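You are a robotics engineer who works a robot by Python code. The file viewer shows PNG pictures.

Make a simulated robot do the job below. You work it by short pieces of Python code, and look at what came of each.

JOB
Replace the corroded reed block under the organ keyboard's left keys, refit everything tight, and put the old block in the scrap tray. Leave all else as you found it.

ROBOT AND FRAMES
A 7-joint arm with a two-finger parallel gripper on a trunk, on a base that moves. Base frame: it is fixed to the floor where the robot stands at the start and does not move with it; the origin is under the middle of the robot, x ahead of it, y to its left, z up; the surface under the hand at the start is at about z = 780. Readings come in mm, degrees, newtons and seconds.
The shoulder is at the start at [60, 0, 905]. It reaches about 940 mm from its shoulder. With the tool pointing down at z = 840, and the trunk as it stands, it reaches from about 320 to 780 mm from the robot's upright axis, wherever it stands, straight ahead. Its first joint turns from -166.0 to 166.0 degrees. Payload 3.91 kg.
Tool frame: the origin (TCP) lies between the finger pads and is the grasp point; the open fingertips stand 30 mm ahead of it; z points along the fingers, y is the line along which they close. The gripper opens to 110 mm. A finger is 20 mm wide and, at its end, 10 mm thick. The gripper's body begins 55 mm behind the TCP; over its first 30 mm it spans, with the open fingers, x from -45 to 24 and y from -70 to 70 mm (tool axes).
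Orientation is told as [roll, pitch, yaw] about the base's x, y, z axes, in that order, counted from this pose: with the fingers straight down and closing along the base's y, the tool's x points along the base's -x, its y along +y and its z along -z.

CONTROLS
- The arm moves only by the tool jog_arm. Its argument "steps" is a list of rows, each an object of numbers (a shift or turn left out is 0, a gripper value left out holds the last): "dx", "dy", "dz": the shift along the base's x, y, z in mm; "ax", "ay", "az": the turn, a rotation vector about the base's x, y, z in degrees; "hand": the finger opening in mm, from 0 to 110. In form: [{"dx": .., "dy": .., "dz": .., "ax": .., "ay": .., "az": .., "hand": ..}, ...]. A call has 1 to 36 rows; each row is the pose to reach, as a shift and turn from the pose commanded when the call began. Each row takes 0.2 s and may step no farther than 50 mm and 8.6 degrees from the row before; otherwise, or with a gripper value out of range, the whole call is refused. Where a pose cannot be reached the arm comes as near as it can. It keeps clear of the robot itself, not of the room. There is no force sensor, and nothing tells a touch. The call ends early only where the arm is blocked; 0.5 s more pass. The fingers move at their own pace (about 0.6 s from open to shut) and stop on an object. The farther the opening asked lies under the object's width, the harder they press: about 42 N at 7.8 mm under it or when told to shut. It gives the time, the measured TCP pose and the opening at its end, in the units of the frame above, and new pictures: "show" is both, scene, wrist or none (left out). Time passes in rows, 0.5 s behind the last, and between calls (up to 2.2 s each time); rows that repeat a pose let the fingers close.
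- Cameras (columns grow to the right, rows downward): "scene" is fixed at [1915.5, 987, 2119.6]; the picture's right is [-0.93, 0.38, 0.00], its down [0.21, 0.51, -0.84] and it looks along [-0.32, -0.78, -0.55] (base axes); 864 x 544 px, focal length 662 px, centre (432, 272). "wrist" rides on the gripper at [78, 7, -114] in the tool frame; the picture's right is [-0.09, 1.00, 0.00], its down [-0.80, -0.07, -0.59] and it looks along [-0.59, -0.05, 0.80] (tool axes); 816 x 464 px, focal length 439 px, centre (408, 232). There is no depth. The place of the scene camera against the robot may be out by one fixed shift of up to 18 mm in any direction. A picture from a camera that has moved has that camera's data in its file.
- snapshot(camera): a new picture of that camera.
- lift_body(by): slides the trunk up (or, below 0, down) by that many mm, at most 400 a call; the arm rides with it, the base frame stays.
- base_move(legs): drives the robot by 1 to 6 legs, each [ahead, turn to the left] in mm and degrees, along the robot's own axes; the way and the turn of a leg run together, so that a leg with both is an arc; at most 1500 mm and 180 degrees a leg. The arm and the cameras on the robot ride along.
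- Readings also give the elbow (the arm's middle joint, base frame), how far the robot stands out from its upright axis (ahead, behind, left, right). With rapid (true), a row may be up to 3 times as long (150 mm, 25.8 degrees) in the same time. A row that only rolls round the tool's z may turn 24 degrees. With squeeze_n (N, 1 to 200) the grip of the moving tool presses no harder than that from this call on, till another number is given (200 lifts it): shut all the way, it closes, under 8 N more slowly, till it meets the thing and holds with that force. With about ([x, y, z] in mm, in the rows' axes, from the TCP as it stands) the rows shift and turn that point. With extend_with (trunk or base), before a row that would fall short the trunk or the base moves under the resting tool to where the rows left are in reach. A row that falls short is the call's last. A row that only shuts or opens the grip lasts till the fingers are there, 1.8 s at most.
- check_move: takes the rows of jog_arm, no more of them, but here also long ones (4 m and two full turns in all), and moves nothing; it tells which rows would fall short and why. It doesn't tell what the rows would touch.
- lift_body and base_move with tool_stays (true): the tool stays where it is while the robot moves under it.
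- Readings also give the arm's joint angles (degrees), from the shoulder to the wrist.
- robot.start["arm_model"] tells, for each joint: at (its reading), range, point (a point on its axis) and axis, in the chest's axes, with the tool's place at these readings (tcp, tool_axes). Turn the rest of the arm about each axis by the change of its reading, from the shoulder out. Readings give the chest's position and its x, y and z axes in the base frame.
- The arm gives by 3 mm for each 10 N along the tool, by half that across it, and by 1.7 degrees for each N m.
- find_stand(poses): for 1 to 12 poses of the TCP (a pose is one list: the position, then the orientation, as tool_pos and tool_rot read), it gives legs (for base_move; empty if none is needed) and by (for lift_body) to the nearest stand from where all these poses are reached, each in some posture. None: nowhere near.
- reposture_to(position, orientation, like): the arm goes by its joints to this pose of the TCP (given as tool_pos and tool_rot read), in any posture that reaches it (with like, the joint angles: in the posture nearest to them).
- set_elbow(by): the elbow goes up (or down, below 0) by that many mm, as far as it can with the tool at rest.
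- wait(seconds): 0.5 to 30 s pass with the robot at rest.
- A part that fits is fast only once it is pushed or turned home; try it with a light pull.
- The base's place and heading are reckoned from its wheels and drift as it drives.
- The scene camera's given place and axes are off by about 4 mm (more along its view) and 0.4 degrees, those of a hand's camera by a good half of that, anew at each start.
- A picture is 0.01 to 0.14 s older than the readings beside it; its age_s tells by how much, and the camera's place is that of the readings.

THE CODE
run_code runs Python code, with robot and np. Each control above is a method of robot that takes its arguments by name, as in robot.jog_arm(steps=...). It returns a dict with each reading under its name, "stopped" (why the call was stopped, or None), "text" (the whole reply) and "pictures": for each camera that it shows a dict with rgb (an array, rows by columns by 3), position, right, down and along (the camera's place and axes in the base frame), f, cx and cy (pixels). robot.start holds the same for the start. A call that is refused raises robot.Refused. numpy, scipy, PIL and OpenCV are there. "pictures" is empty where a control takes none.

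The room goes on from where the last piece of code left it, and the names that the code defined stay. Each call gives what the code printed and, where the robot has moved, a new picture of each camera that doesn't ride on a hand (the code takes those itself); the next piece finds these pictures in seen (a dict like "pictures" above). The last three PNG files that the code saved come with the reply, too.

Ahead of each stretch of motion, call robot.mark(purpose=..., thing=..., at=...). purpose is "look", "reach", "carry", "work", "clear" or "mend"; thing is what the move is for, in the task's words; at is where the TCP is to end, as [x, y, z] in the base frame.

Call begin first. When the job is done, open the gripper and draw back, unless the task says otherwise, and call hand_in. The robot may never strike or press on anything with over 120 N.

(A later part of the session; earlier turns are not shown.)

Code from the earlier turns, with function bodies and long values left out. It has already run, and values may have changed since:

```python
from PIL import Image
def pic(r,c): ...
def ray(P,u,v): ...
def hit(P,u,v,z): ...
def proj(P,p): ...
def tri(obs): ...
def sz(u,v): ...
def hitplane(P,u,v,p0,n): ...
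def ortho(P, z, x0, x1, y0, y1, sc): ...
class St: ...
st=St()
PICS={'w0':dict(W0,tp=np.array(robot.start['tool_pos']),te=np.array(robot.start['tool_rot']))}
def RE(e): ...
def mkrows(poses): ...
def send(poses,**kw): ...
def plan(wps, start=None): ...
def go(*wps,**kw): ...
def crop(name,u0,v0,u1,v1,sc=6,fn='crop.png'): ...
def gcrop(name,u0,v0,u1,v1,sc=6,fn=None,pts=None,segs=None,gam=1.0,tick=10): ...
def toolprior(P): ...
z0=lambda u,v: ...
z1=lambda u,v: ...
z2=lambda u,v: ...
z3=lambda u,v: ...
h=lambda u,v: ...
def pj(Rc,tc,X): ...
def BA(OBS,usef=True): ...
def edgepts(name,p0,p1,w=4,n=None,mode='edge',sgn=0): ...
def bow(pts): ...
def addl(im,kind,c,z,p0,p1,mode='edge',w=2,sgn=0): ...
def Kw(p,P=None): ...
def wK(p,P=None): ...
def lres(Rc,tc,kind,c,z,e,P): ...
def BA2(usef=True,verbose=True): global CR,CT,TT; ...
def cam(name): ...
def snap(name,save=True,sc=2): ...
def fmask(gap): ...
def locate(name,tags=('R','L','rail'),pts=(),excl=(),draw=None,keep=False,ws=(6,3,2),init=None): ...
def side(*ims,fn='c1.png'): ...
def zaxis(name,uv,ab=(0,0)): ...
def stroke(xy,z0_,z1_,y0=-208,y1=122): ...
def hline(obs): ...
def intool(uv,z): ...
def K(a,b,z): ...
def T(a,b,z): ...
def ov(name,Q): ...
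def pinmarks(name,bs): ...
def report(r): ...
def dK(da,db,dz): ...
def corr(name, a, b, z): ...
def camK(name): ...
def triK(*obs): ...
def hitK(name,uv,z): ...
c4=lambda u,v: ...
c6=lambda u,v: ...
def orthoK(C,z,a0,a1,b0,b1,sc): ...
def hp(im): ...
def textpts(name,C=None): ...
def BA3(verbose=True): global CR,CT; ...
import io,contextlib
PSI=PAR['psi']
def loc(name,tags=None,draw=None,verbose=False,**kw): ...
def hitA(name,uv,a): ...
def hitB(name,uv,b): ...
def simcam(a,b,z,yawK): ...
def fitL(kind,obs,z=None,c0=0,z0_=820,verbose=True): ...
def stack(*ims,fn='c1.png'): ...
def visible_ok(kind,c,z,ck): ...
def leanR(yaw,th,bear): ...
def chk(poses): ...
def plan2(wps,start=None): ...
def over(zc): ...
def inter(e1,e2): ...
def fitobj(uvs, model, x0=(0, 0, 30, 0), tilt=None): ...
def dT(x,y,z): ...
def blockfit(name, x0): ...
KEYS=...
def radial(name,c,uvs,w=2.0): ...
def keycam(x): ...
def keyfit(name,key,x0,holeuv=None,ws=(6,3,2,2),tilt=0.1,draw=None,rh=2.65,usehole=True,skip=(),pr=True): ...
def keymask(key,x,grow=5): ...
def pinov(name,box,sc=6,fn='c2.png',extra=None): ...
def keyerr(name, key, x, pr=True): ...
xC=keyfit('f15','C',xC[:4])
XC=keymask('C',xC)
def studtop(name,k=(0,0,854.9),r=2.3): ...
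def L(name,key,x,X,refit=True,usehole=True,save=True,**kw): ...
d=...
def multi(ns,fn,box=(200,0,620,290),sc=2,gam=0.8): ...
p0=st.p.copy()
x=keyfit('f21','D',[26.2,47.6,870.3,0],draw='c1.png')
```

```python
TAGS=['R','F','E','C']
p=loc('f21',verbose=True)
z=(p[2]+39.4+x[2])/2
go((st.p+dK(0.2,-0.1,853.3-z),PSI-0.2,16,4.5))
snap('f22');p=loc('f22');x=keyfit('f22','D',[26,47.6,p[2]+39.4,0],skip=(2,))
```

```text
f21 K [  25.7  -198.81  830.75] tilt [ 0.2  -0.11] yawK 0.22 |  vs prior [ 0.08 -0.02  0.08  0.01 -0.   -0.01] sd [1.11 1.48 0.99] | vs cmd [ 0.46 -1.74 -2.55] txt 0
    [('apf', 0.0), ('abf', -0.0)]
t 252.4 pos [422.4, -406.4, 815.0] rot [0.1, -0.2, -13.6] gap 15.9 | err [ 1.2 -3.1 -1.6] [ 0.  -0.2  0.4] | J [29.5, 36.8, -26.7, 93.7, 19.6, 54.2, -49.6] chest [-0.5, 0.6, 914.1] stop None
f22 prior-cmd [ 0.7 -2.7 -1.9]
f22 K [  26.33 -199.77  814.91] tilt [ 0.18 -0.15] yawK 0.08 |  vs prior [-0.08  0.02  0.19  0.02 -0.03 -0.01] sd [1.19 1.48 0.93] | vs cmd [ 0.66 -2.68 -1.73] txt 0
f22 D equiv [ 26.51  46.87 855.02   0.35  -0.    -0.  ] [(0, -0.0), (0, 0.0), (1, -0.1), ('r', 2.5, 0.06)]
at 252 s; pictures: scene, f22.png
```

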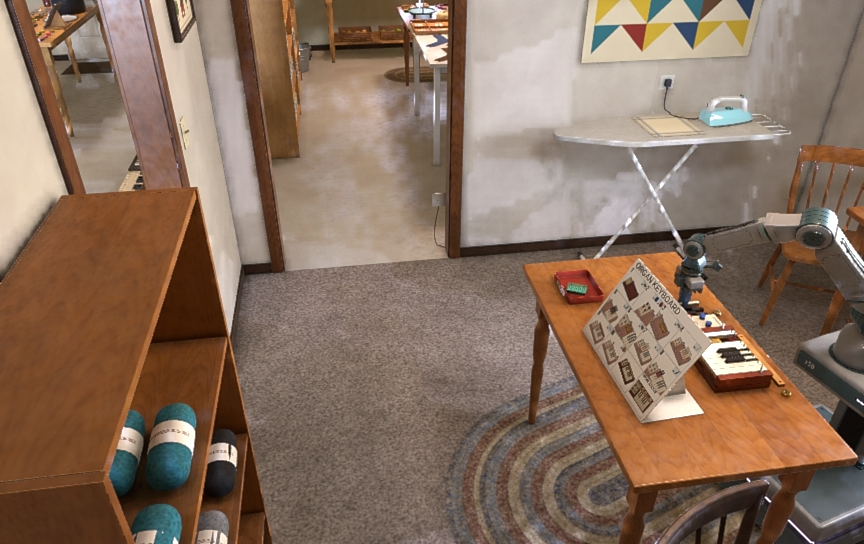

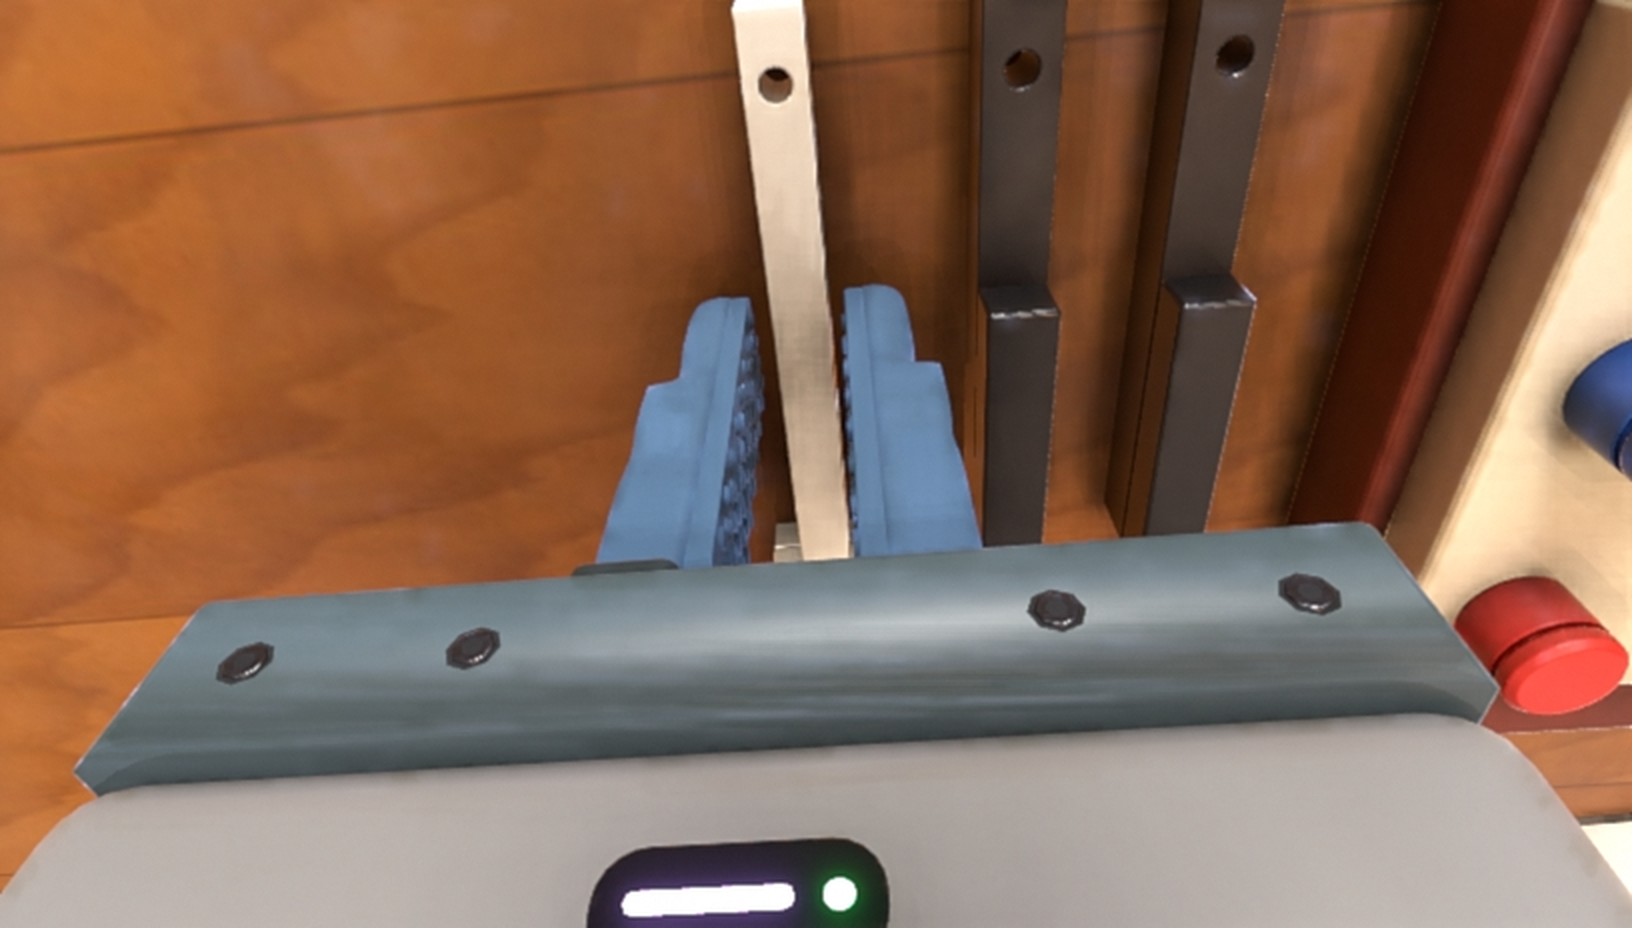

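```python
go((st.p+dK(0,0.5,-1.4),None,16,2),(None,None,16),(None,None,0))
snap('f23');xD=keyfit('f23','D',[26,47.6,853.2,0],skip=(2,),ws=(3,2,2))
robot.mark(purpose='carry',thing='white key D',at=Kw([26,47.65,853.2]).tolist())
if 8<st.last['finger_gap']<10:
    go((st.p+[0,0,8],None,0,8),(K(26,-195,865),None,0,30),(K(26,-150,898),None,0,30),(K(26,20,899),None,0,44),(K(26,46,893),None,0,14),(K(26,47.6,885),None,0,2.7))
    snap('f24')
    stack(gcrop('f23',340,0,460,290,3),fn='c0.png')
    side(gcrop('k25',340,0,460,290,4),gcrop('f23',340,0,460,290,4),gcrop('f24',340,0,460,290,4),fn='c1.png')
```

```text
t 253.4 pos [422.0, -404.7, 813.4] rot [0.2, -0.1, -14.1] gap 8.8 | err [ 0.7 -1.9 -1.8] [ 0.2 -0.1 -0.1] | J [29.3, 36.8, -26.8, 94.1, 19.7, 53.8, -49.1] chest [-0.6, 0.6, 914.1] stop None
f23 prior-cmd [ 0.5 -2.  -1.4]
f23 D equiv [ 25.3   47.59 853.79   0.25   0.    -0.  ] [(0, 0.0), (0, -0.0), (1, -0.0), ('r', 2.5, 0.09)]
t 256.9 pos [480.5, -166.4, 885.5] rot [0.2, -0.1, -14.2] gap 8.8 | err [ 0.7 -2.8 -1.8] [ 0.2 -0.1 -0.2] | J [1.1, 18.2, -24.5, 109.1, 9.3, 54.6, -15.8] chest [-0.6, 0.8, 914.1] stop None
f24 prior-cmd [ 0.7 -2.8 -1.6]
at 257 s; pictures: scene, f24.png, c0.png, c1.png
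```

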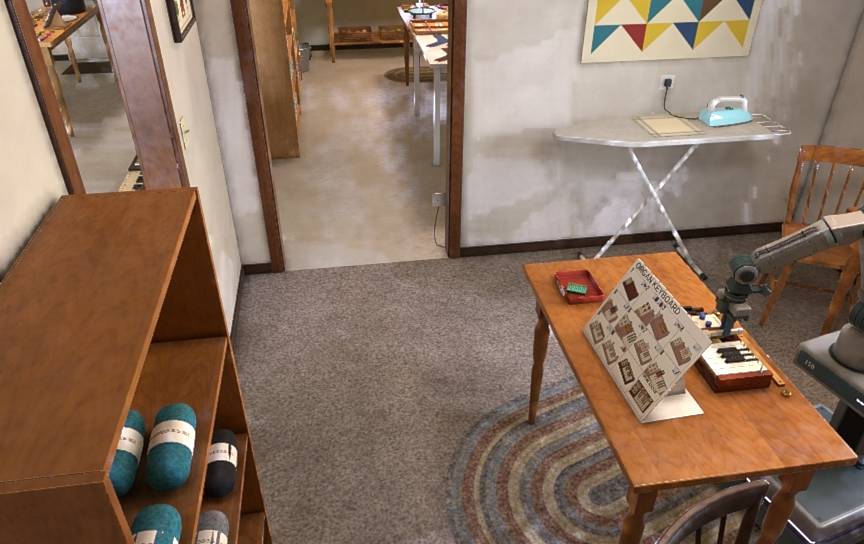

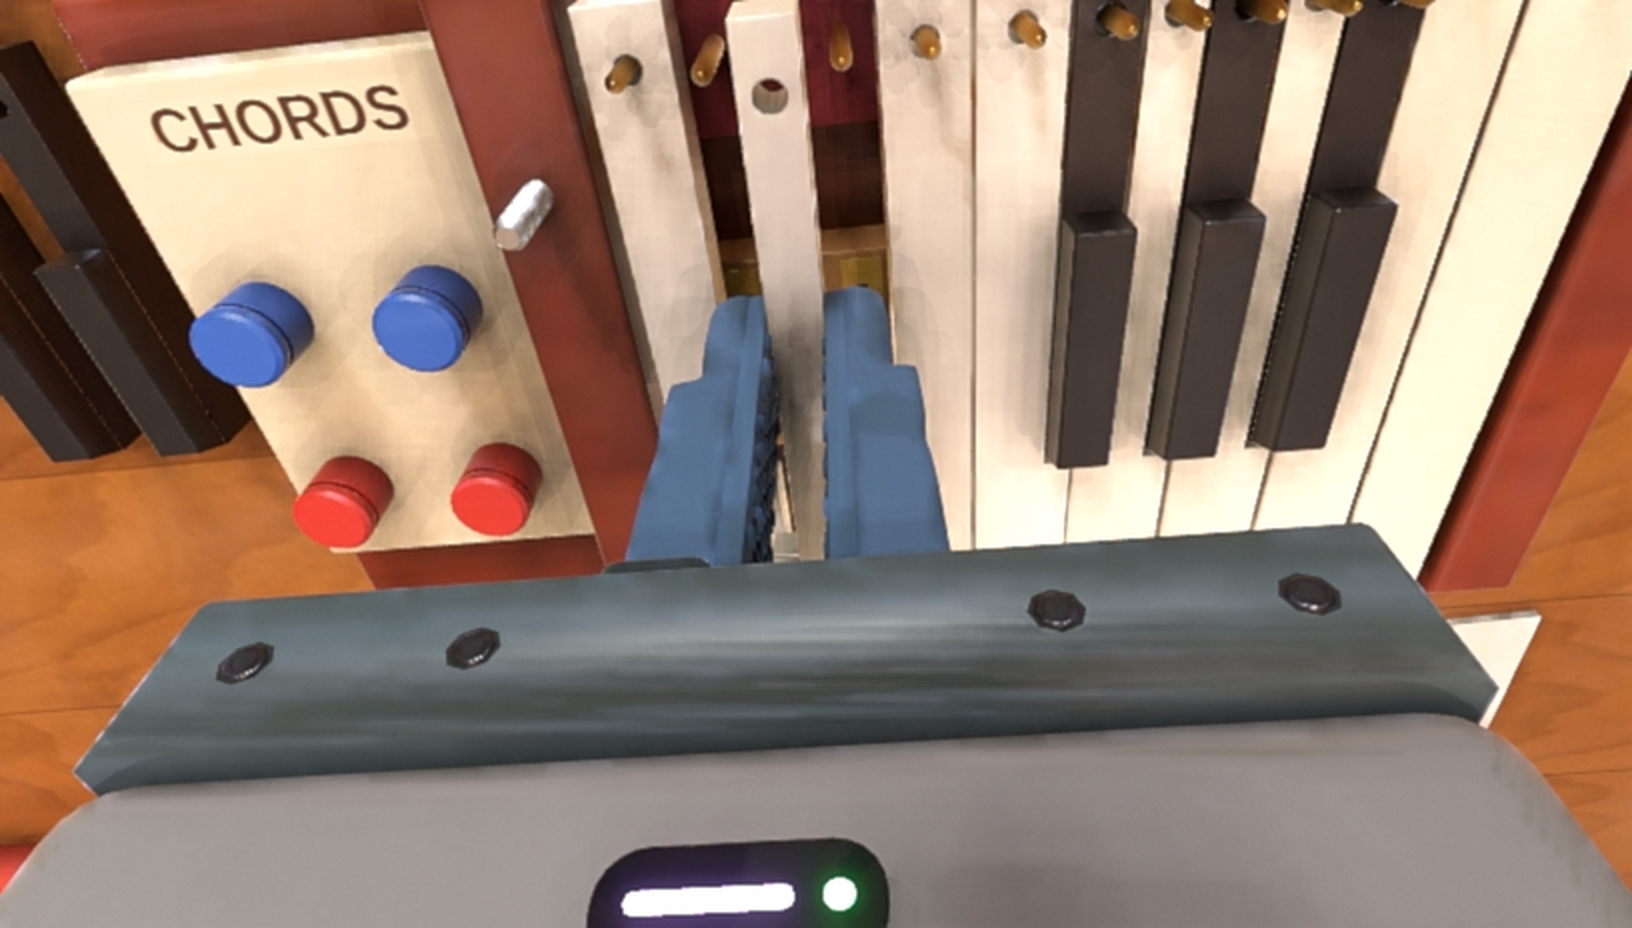

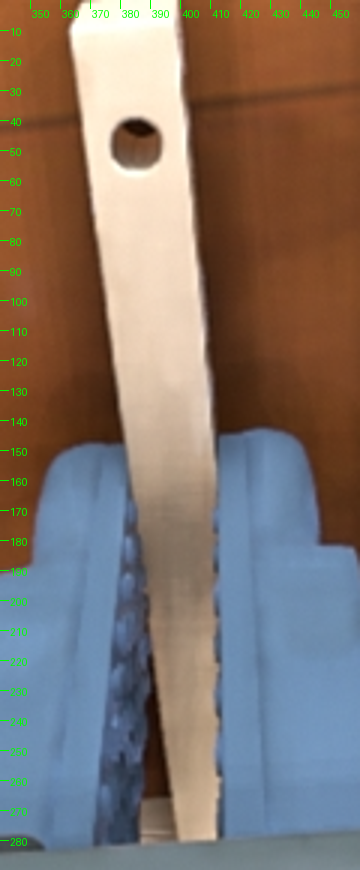

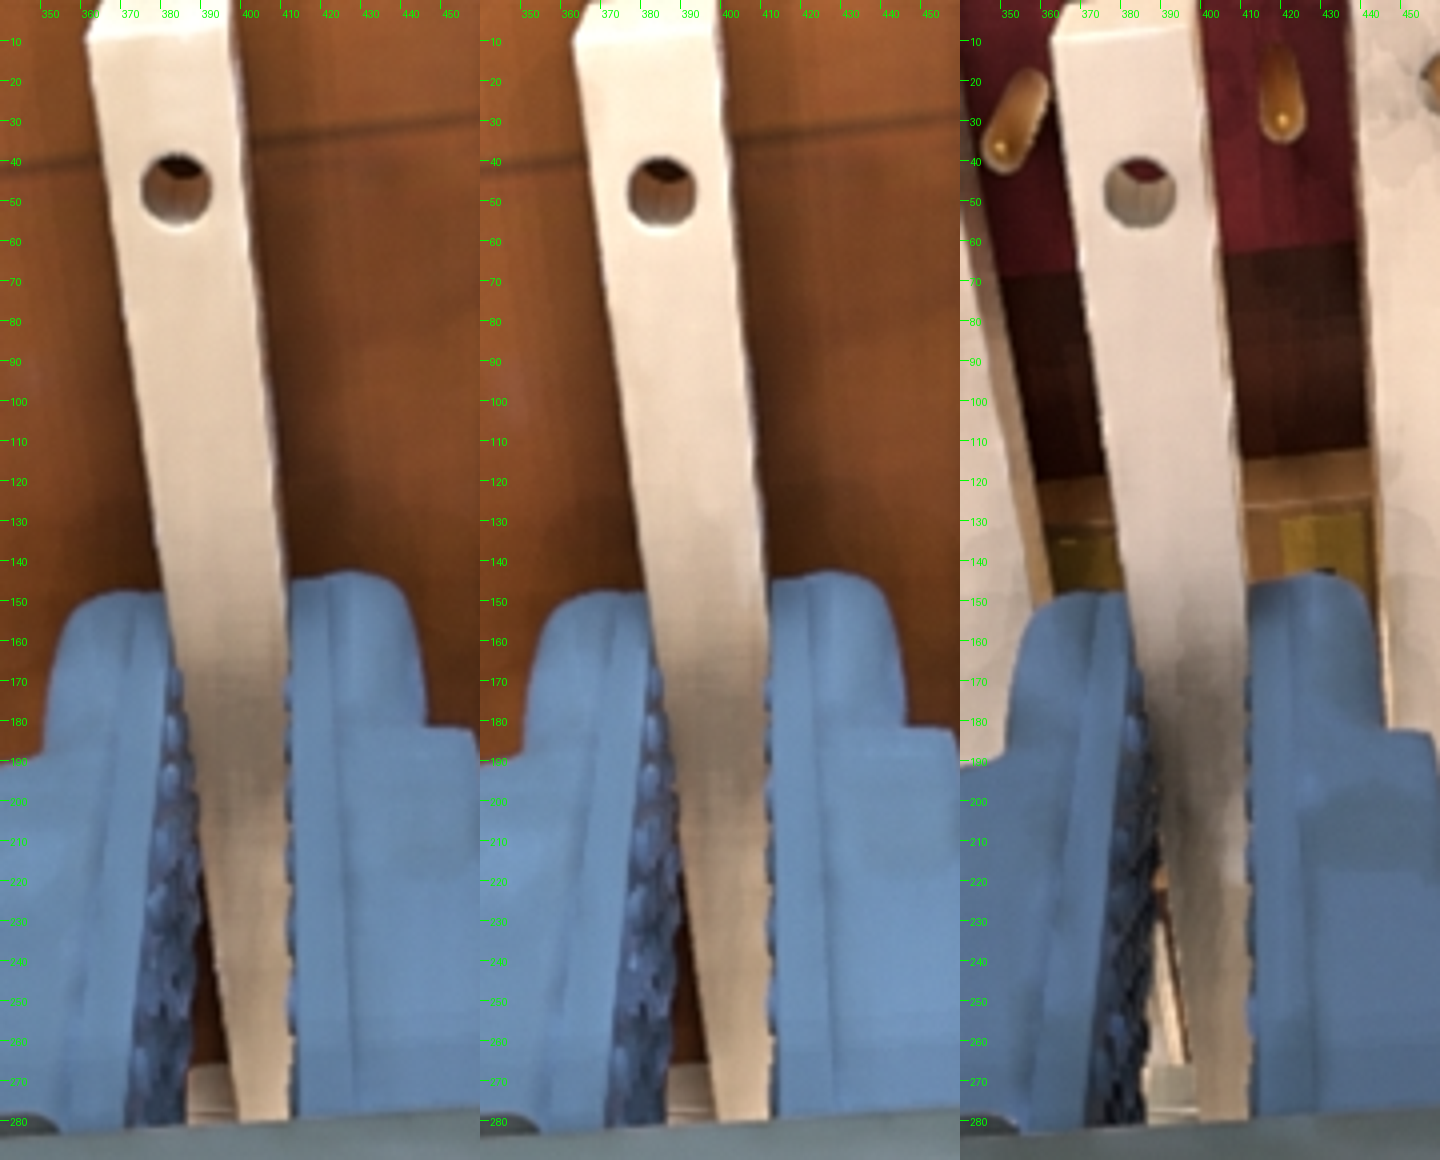

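```python
xD=np.array([25.45,47.6,853.4,0.25,0,0])
XD=[np.array([[352,0],[408,0],[420,150],[420,290],[378,290],[372,150]],float)]
def L2(name,key,x,X,tags=None):
    with contextlib.redirect_stdout(io.StringIO()): loc(name,excl=X,tags=tags)
    loc(name,excl=X,tags=tags,verbose=True)
    return keyerr(name,key,x)
d=L2('f24','D',xD,XD)
pinov('f24',(280,0,540,110),sc=6)
x=keyfit('f24','D',xD[:4],skip=(2,),ws=(2,1.5))
```

```text
f24 K [ 24.76  47.7  885.45] tilt [ 0.18 -0.07] yawK -0.37 |  vs prior [-1.18  1.19 -0.21  0.01  0.02  0.01] sd [0.14 0.08 0.06] | vs cmd [-0.49 -1.61 -1.85] txt 3
    [('g3', -0.8), ('g7', -0.1), ('bpl', 0.1), ('bpl', 0.0), ('apf', 0.0), ('bco', -0.1), ('akf', 0.0), ('akf', -0.0), ('akf', 0.0), ('kF', 0.1), ('kG', 0.1), ('kA', 0.0), ('g3', 0.3), ('bFr', 0.2), ('bC0', -1.4), ('bCt', -1.4)]
D rear err [-0.64  0.7  31.99] front err [-0.65 -0.72 32.16] yaw err -0.62
f24 D equiv [ 27.02  46.93 846.46   0.11   0.    -0.  ] [(0, -0.1), (0, 1.3), (1, -0.1), ('r', 2.38, 0.14)]
at 257 s; pictures: c2.png
```

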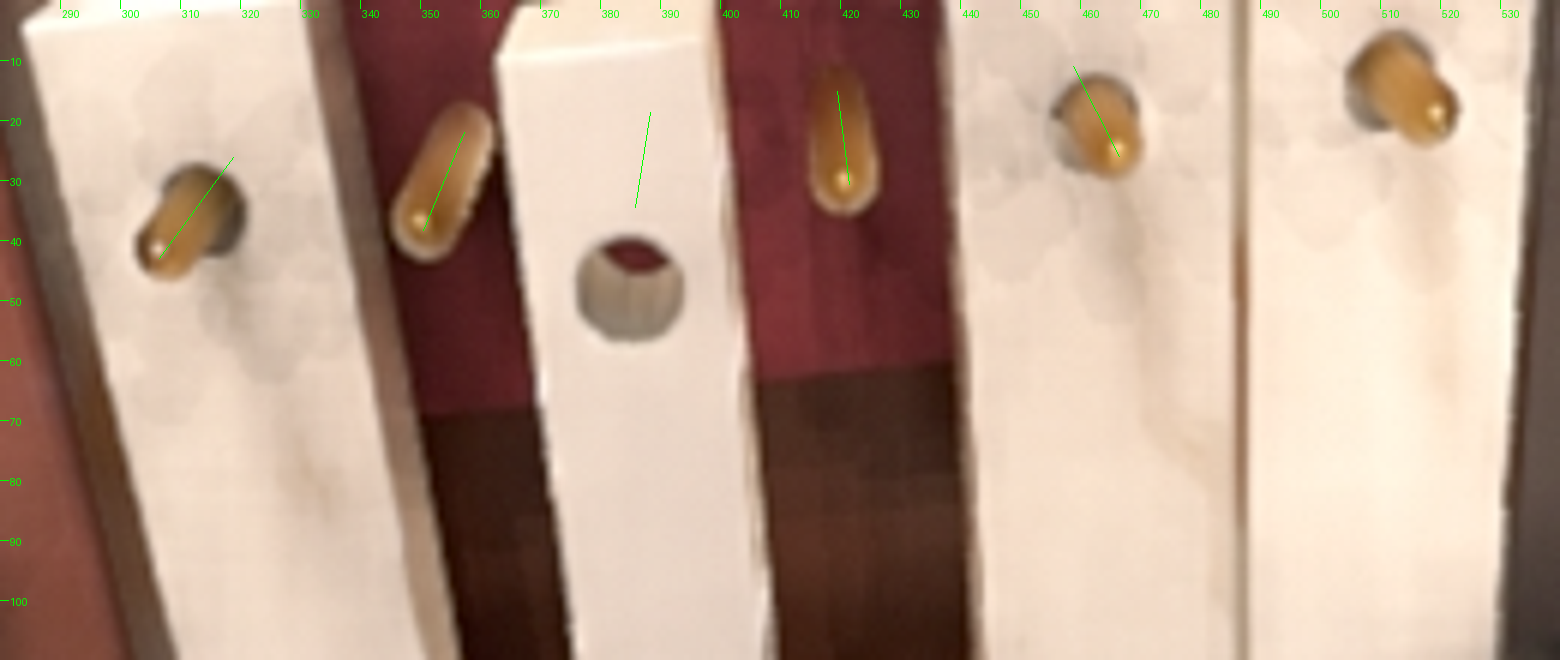

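```python
TAGS=['R','F']
loc('f20',tags=['R','F']);
xc=keyfit('f20','C',[*wK(TT['f20'][0]),90],usehole=False,ws=(3,2,2));keyerr('f20','C',xc)
xe=keyfit('f20','E',[*wK(TT['f20'][0]),90],usehole=False,ws=(3,2,2));keyerr('f20','E',xe)
go((st.p+dK(0.5,-0.1,-4),st.e[2]+0.5,0,2.5))
snap('f25');d=L2('f25','D',xD,XD)
```

```text
f20 K [ 98.01  38.3  889.67] tilt [0.02 0.25] yawK 90.13 |  vs prior [ 0.09 -0.57  0.38  0.06  0.02 -0.  ] sd [0.19 0.25 0.22] | vs cmd [-0.19 -1.47 -0.63] txt 0
f20 C equiv [ 97.71  36.92 889.79  89.83  -0.05   0.  ] [(0, -0.1), (1, -0.0), (2, -0.1), (3, -0.1), (4, 0.4), (5, 0.0)]
C rear err [0.29 0.45 0.11] front err [ 0.29  1.15 -0.07] yaw err 0.3
f20 E equiv [ 97.11  37.69 889.58  89.8   -0.01  -0.  ] [(0, 0.0), (1, -0.1), (1, 1.9), (2, 0.0), (3, 0.1), (3, -0.1), (4, 0.0), (5, -0.1)]
E rear err [ 0.66 -0.37 -0.  ] front err [ 0.65  0.38 -0.08] yaw err 0.32
t 257.5 pos [481.2, -166.0, 881.8] rot [0.1, -0.1, -13.6] gap 8.8 | err [ 1.  -2.2 -1.5] [ 0.1 -0.1 -0.1] | J [1.3, 18.6, -24.3, 109.2, 9.5, 54.0, -16.5] chest [-0.6, 0.8, 914.1] stop None
f25 prior-cmd [ 1.1 -2.4 -1.6]
f25 K [ 25.49  47.48 881.62] tilt [ 0.14 -0.1 ] yawK 0.13 |  vs prior [-1.35  0.65 -0.08  0.01 -0.01  0.03] sd [0.13 0.08 0.06] | vs cmd [-0.28 -1.78 -1.68] txt 3
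    [('g7', -0.1), ('bpl', 0.0), ('bpl', 0.1), ('apf', 0.0), ('bco', -0.1), ('akf', 0.0), ('akf', 0.0), ('akf', -0.0), ('kF', 0.0), ('kG', 0.1), ('kA', 0.0), ('bFr', -0.0)]
D rear err [ 0.11  0.06 28.14] front err [ 0.11 -0.22 28.38] yaw err -0.12
at 258 s; pictures: scene, f25.png
```

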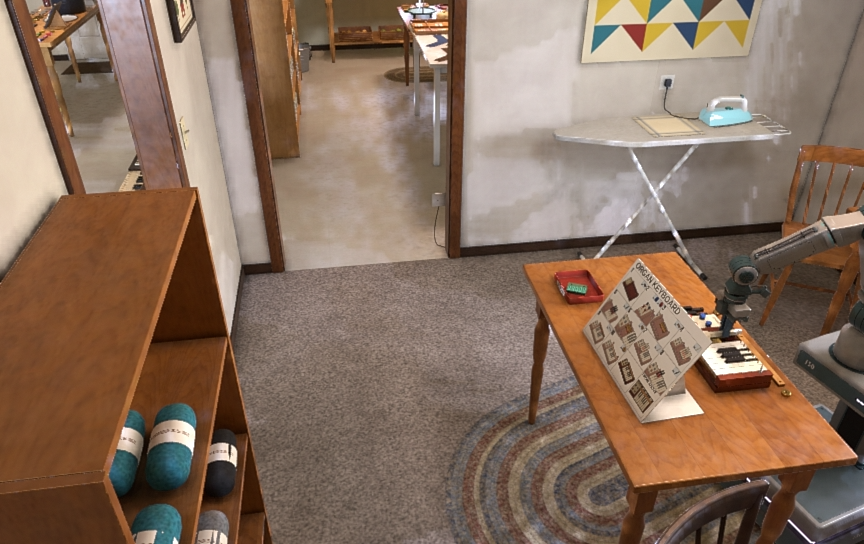

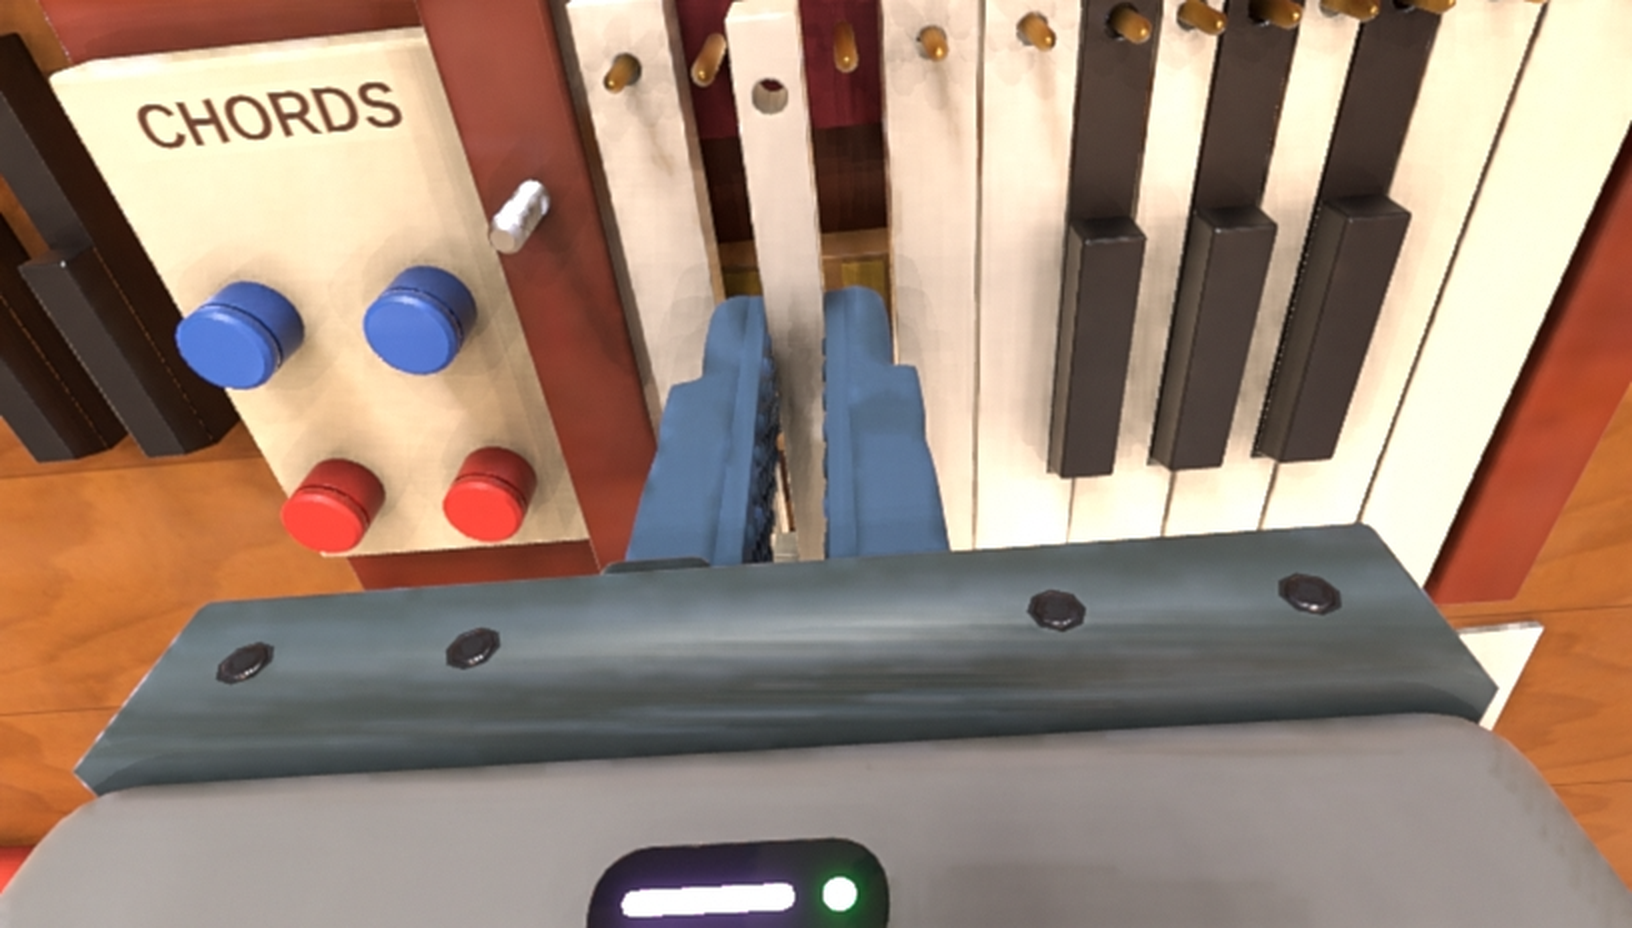

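```python
p0=st.p.copy()
go((p0+dK(0,0.2,-11.3),st.e[2]+0.15,0,3))
snap('f26');d=L2('f26','D',xD,XD)
side(gcrop('f25',340,0,460,290,4),gcrop('f26',340,0,460,290,4),fn='c1.png')
```

```text
t 258.6 pos [480.6, -165.1, 871.8] rot [0.0, -0.2, -13.2] gap 8.8 | err [ 0.3 -1.4 -0.2] [-0.  -0.2  0.1] | J [1.6, 19.3, -23.9, 110.1, 9.9, 52.5, -17.3] chest [-0.7, 0.8, 914.1] stop None
f26 prior-cmd [-0.1 -2.1 -0.3]
f26 K [ 24.89  47.71 871.43] tilt [ 0.09 -0.11] yawK 0.59 |  vs prior [-0.75  0.46 -0.29  0.03 -0.01 -0.  ] sd [0.12 0.08 0.05] | vs cmd [-0.86 -1.6  -0.57] txt 3
    [('g7', -0.0), ('bpl', 0.1), ('bpl', 0.2), ('bco', -0.1), ('akf', -0.0), ('akf', -0.0), ('akf', -0.0), ('kF', -0.0), ('kG', 0.1), ('kA', -0.0), ('bFr', 0.0)]
D rear err [-0.49 -0.1  17.95] front err [-0.49  0.69 18.2 ] yaw err 0.34
at 259 s; pictures: scene, f26.png, c1.png
```

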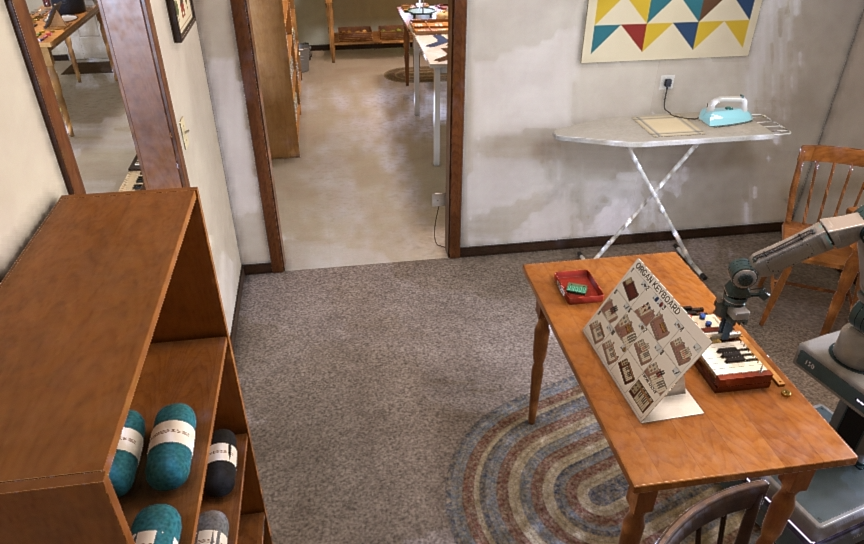

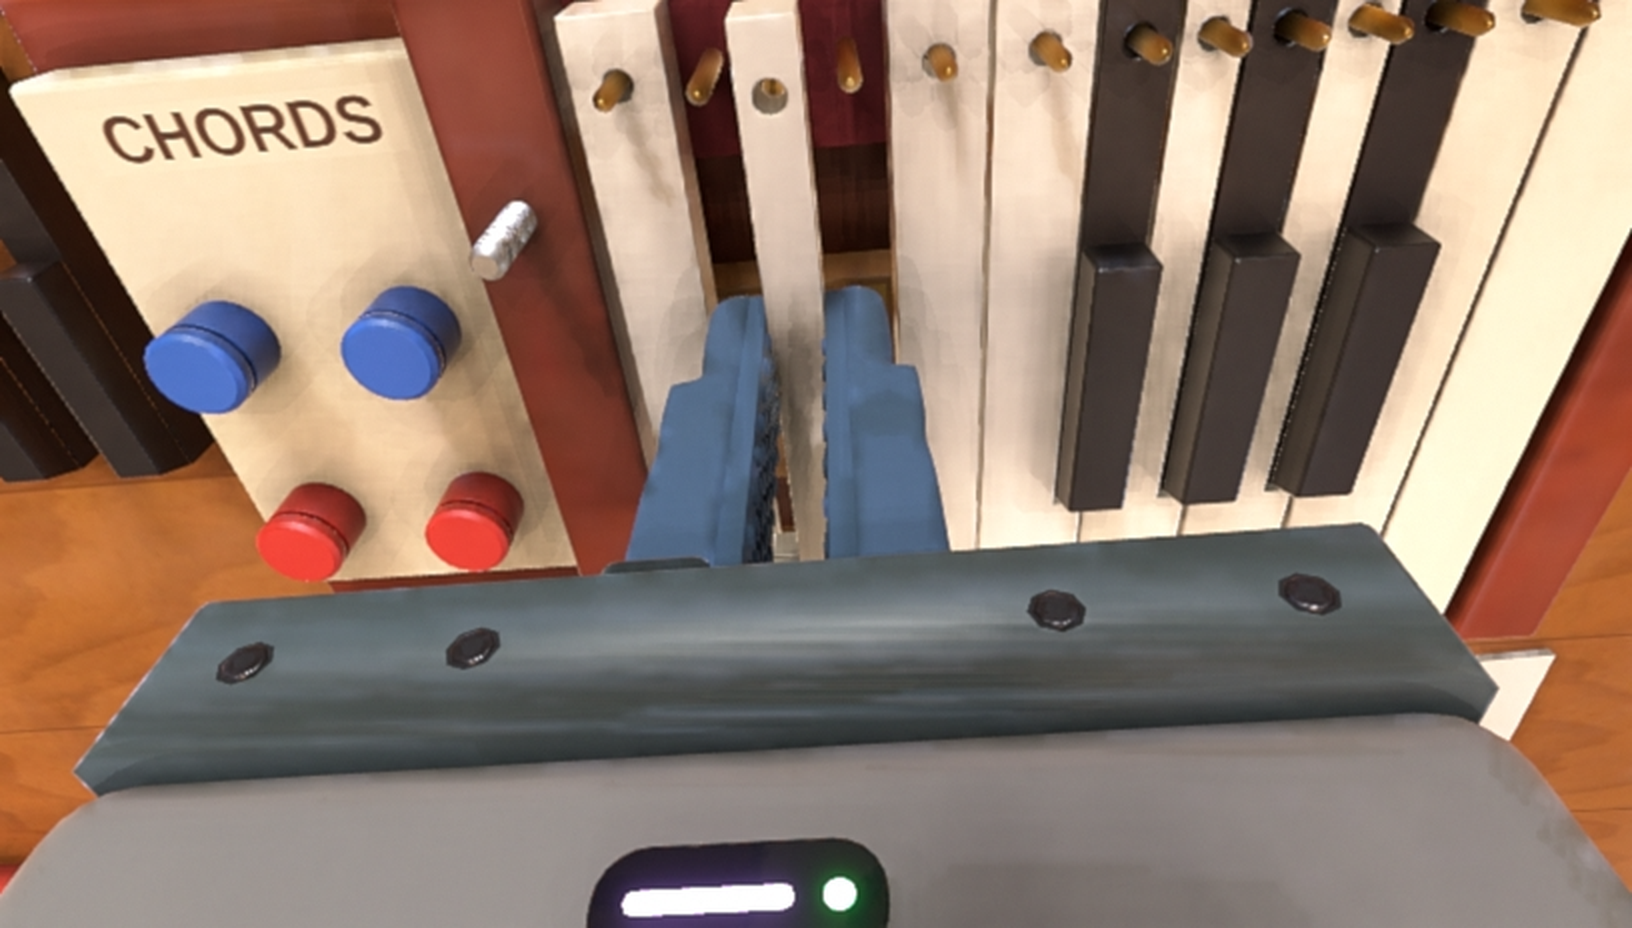

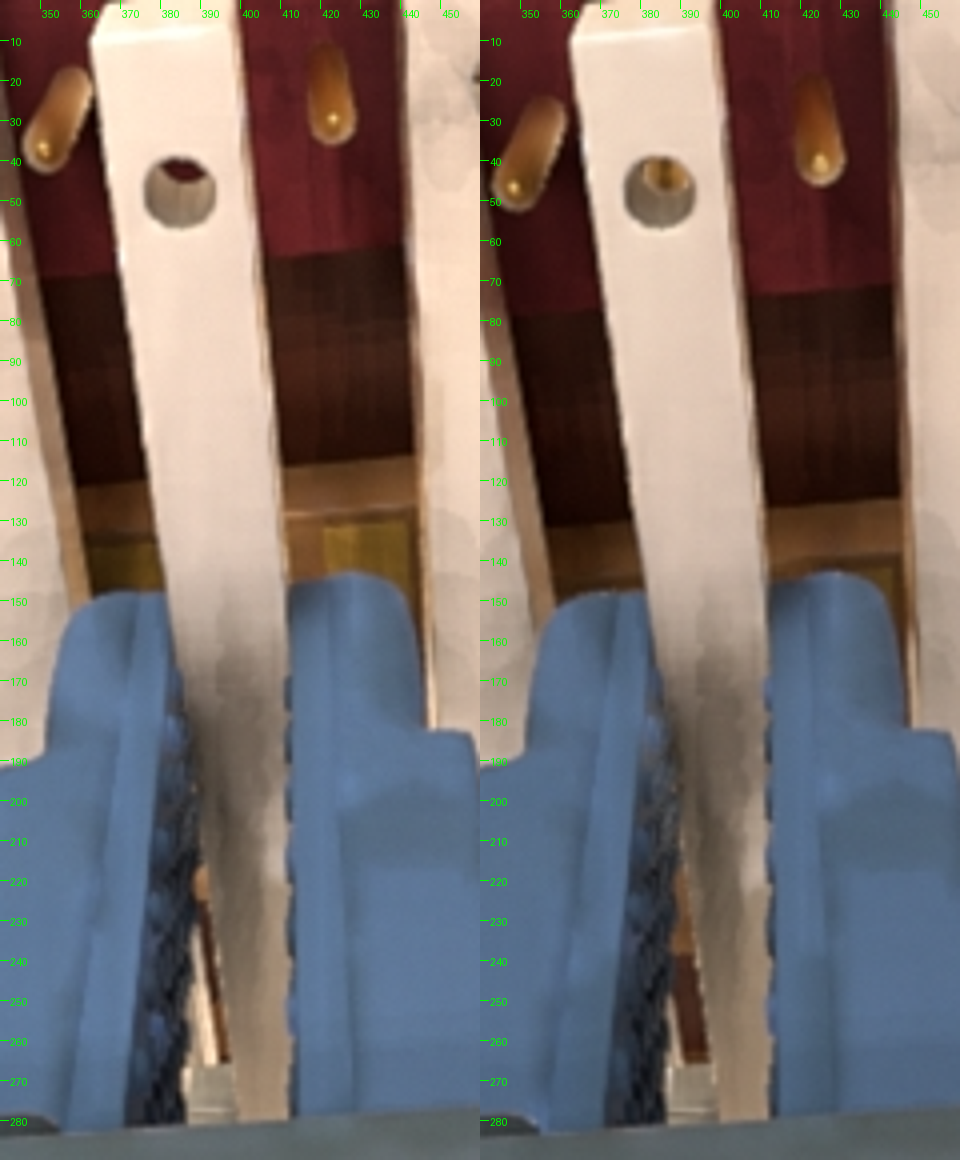

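```python
p0=st.p.copy()
go((p0+dK(0.3,0,-9),st.e[2]-0.1,0,2.5))
snap('f27',save=False);d=L2('f27','D',xD,XD)
side(gcrop('f26',340,0,460,290,4),gcrop('f27',340,0,460,290,4),fn='c1.png')
```

```text
t 259.9 pos [482.4, -165.5, 860.4] rot [0.0, -0.1, -13.1] gap 8.8 | err [ 1.8 -1.8 -2.6] [-0.  -0.1  0.3] | J [1.9, 20.3, -23.6, 110.6, 10.4, 51.1, -17.7] chest [-0.6, 0.8, 914.1] stop None
f27 prior-cmd [ 0.7 -1.5 -2.4]
f27 K [ 25.81  47.97 861.12] tilt [ 0.07 -0.03] yawK 0.6 |  vs prior [-0.89  0.04  0.51  0.04 -0.02 -0.01] sd [0.16 0.09 0.05] | vs cmd [-0.19 -1.51 -1.88] txt 3
    [('g7', -0.0), ('bpl', 0.0), ('bpl', 0.1), ('bco', -0.1), ('kF', 0.1), ('kG', 0.0), ('kA', -0.0), ('bFr', 0.0)]
D rear err [0.38 0.14 7.69] front err [0.38 0.93 7.76] yaw err 0.35
at 260 s; pictures: scene, c1.png
```

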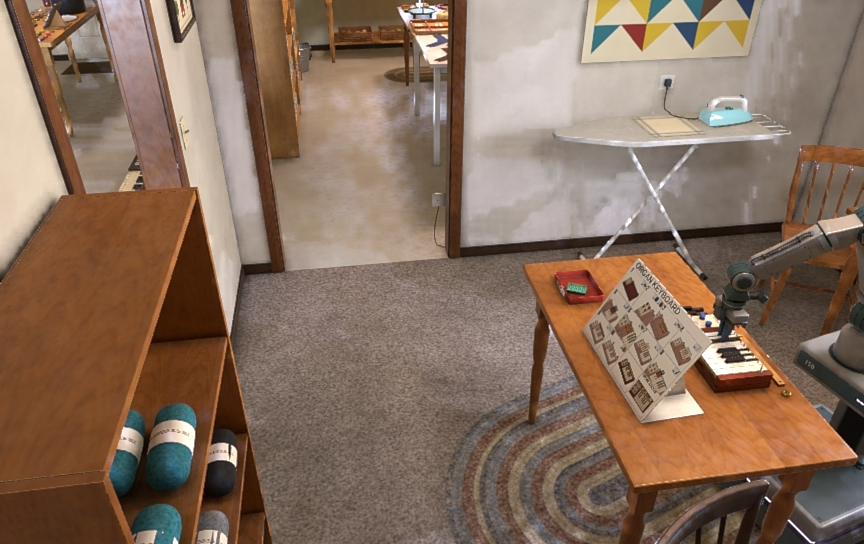

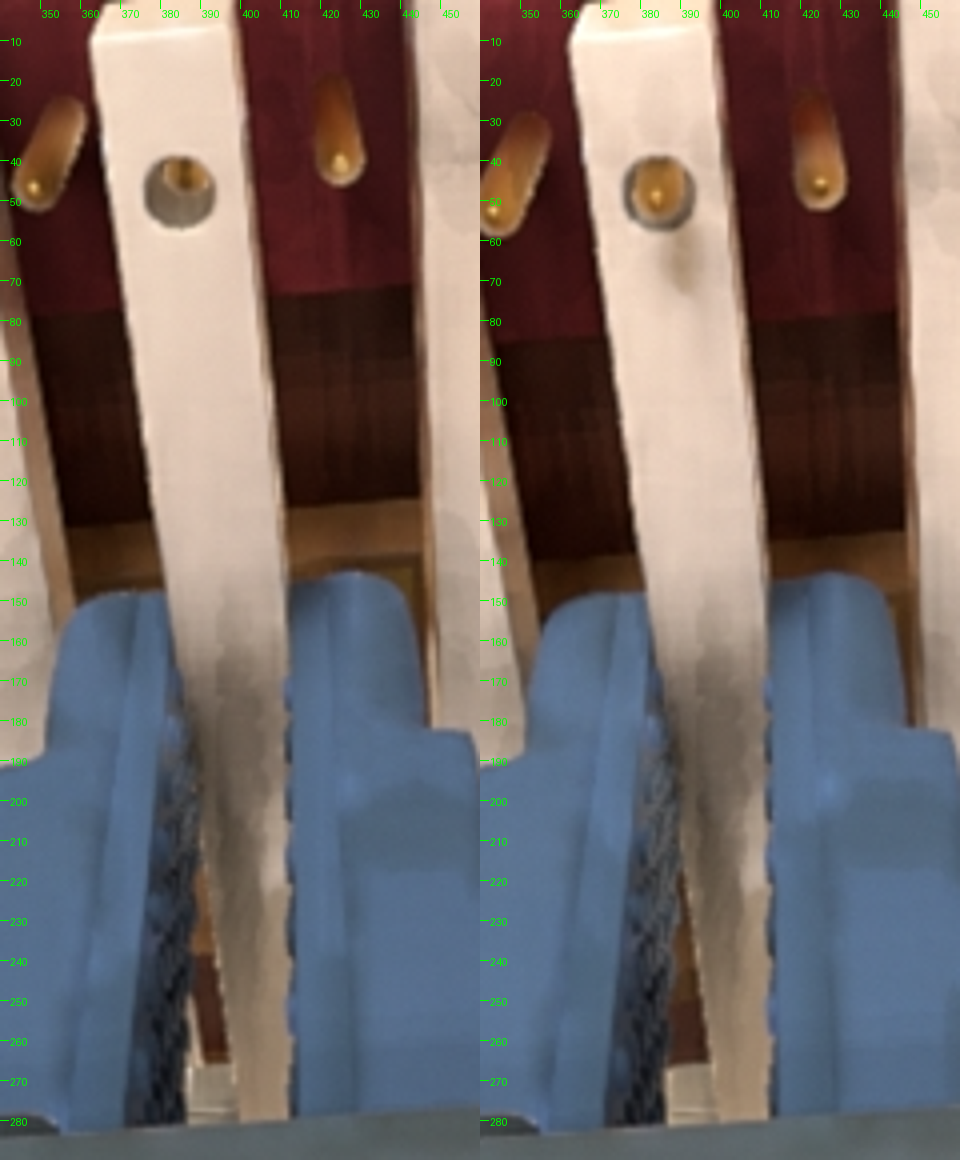

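```python
robot.mark(purpose='work',thing='white key D',at=Kw([25.5,47.65,853]).tolist())
p0=st.p.copy()
go((p0+dK(-0.2,-0.1,-2),st.e[2]-0.3,0,2.5),(p0+dK(-0.2,-0.1,-9.5),None,0,2.6))
snap('f28');d=L2('f28','D',xD,XD)
side(gcrop('k20',320,0,480,290,4),gcrop('f28',320,0,480,290,4),fn='c1.png')
```

```text
t 260.9 pos [481.9, -165.8, 853.0] rot [0.2, -0.4, -13.6] gap 8.8 | err [ 1.5 -2.  -0.5] [ 0.1 -0.4  0.1] | J [2.2, 21.1, -23.4, 111.1, 11.0, 49.9, -17.7] chest [-1.0, 1.1, 914.2] stop None
f28 prior-cmd [ 0.8 -1.9  0.2]
f28 K [ 26.05  48.02 853.51] tilt [ 0.09 -0.21] yawK 0.12 |  vs prior [-0.57  0.41 -0.15 -0.09  0.07 -0.06] sd [0.15 0.08 0.05] | vs cmd [ 0.27 -1.46  0.01] txt 3
    [('g7', 0.0), ('bpl', 0.0), ('bpl', 0.0), ('bco', 0.1), ('kF', 0.0), ('kG', -0.0), ('kA', -0.1), ('bFr', 0.1)]
D rear err [ 0.73  0.58 -0.05] front err [0.73 0.28 0.43] yaw err -0.13
at 261 s; pictures: scene, f28.png, c1.png
```

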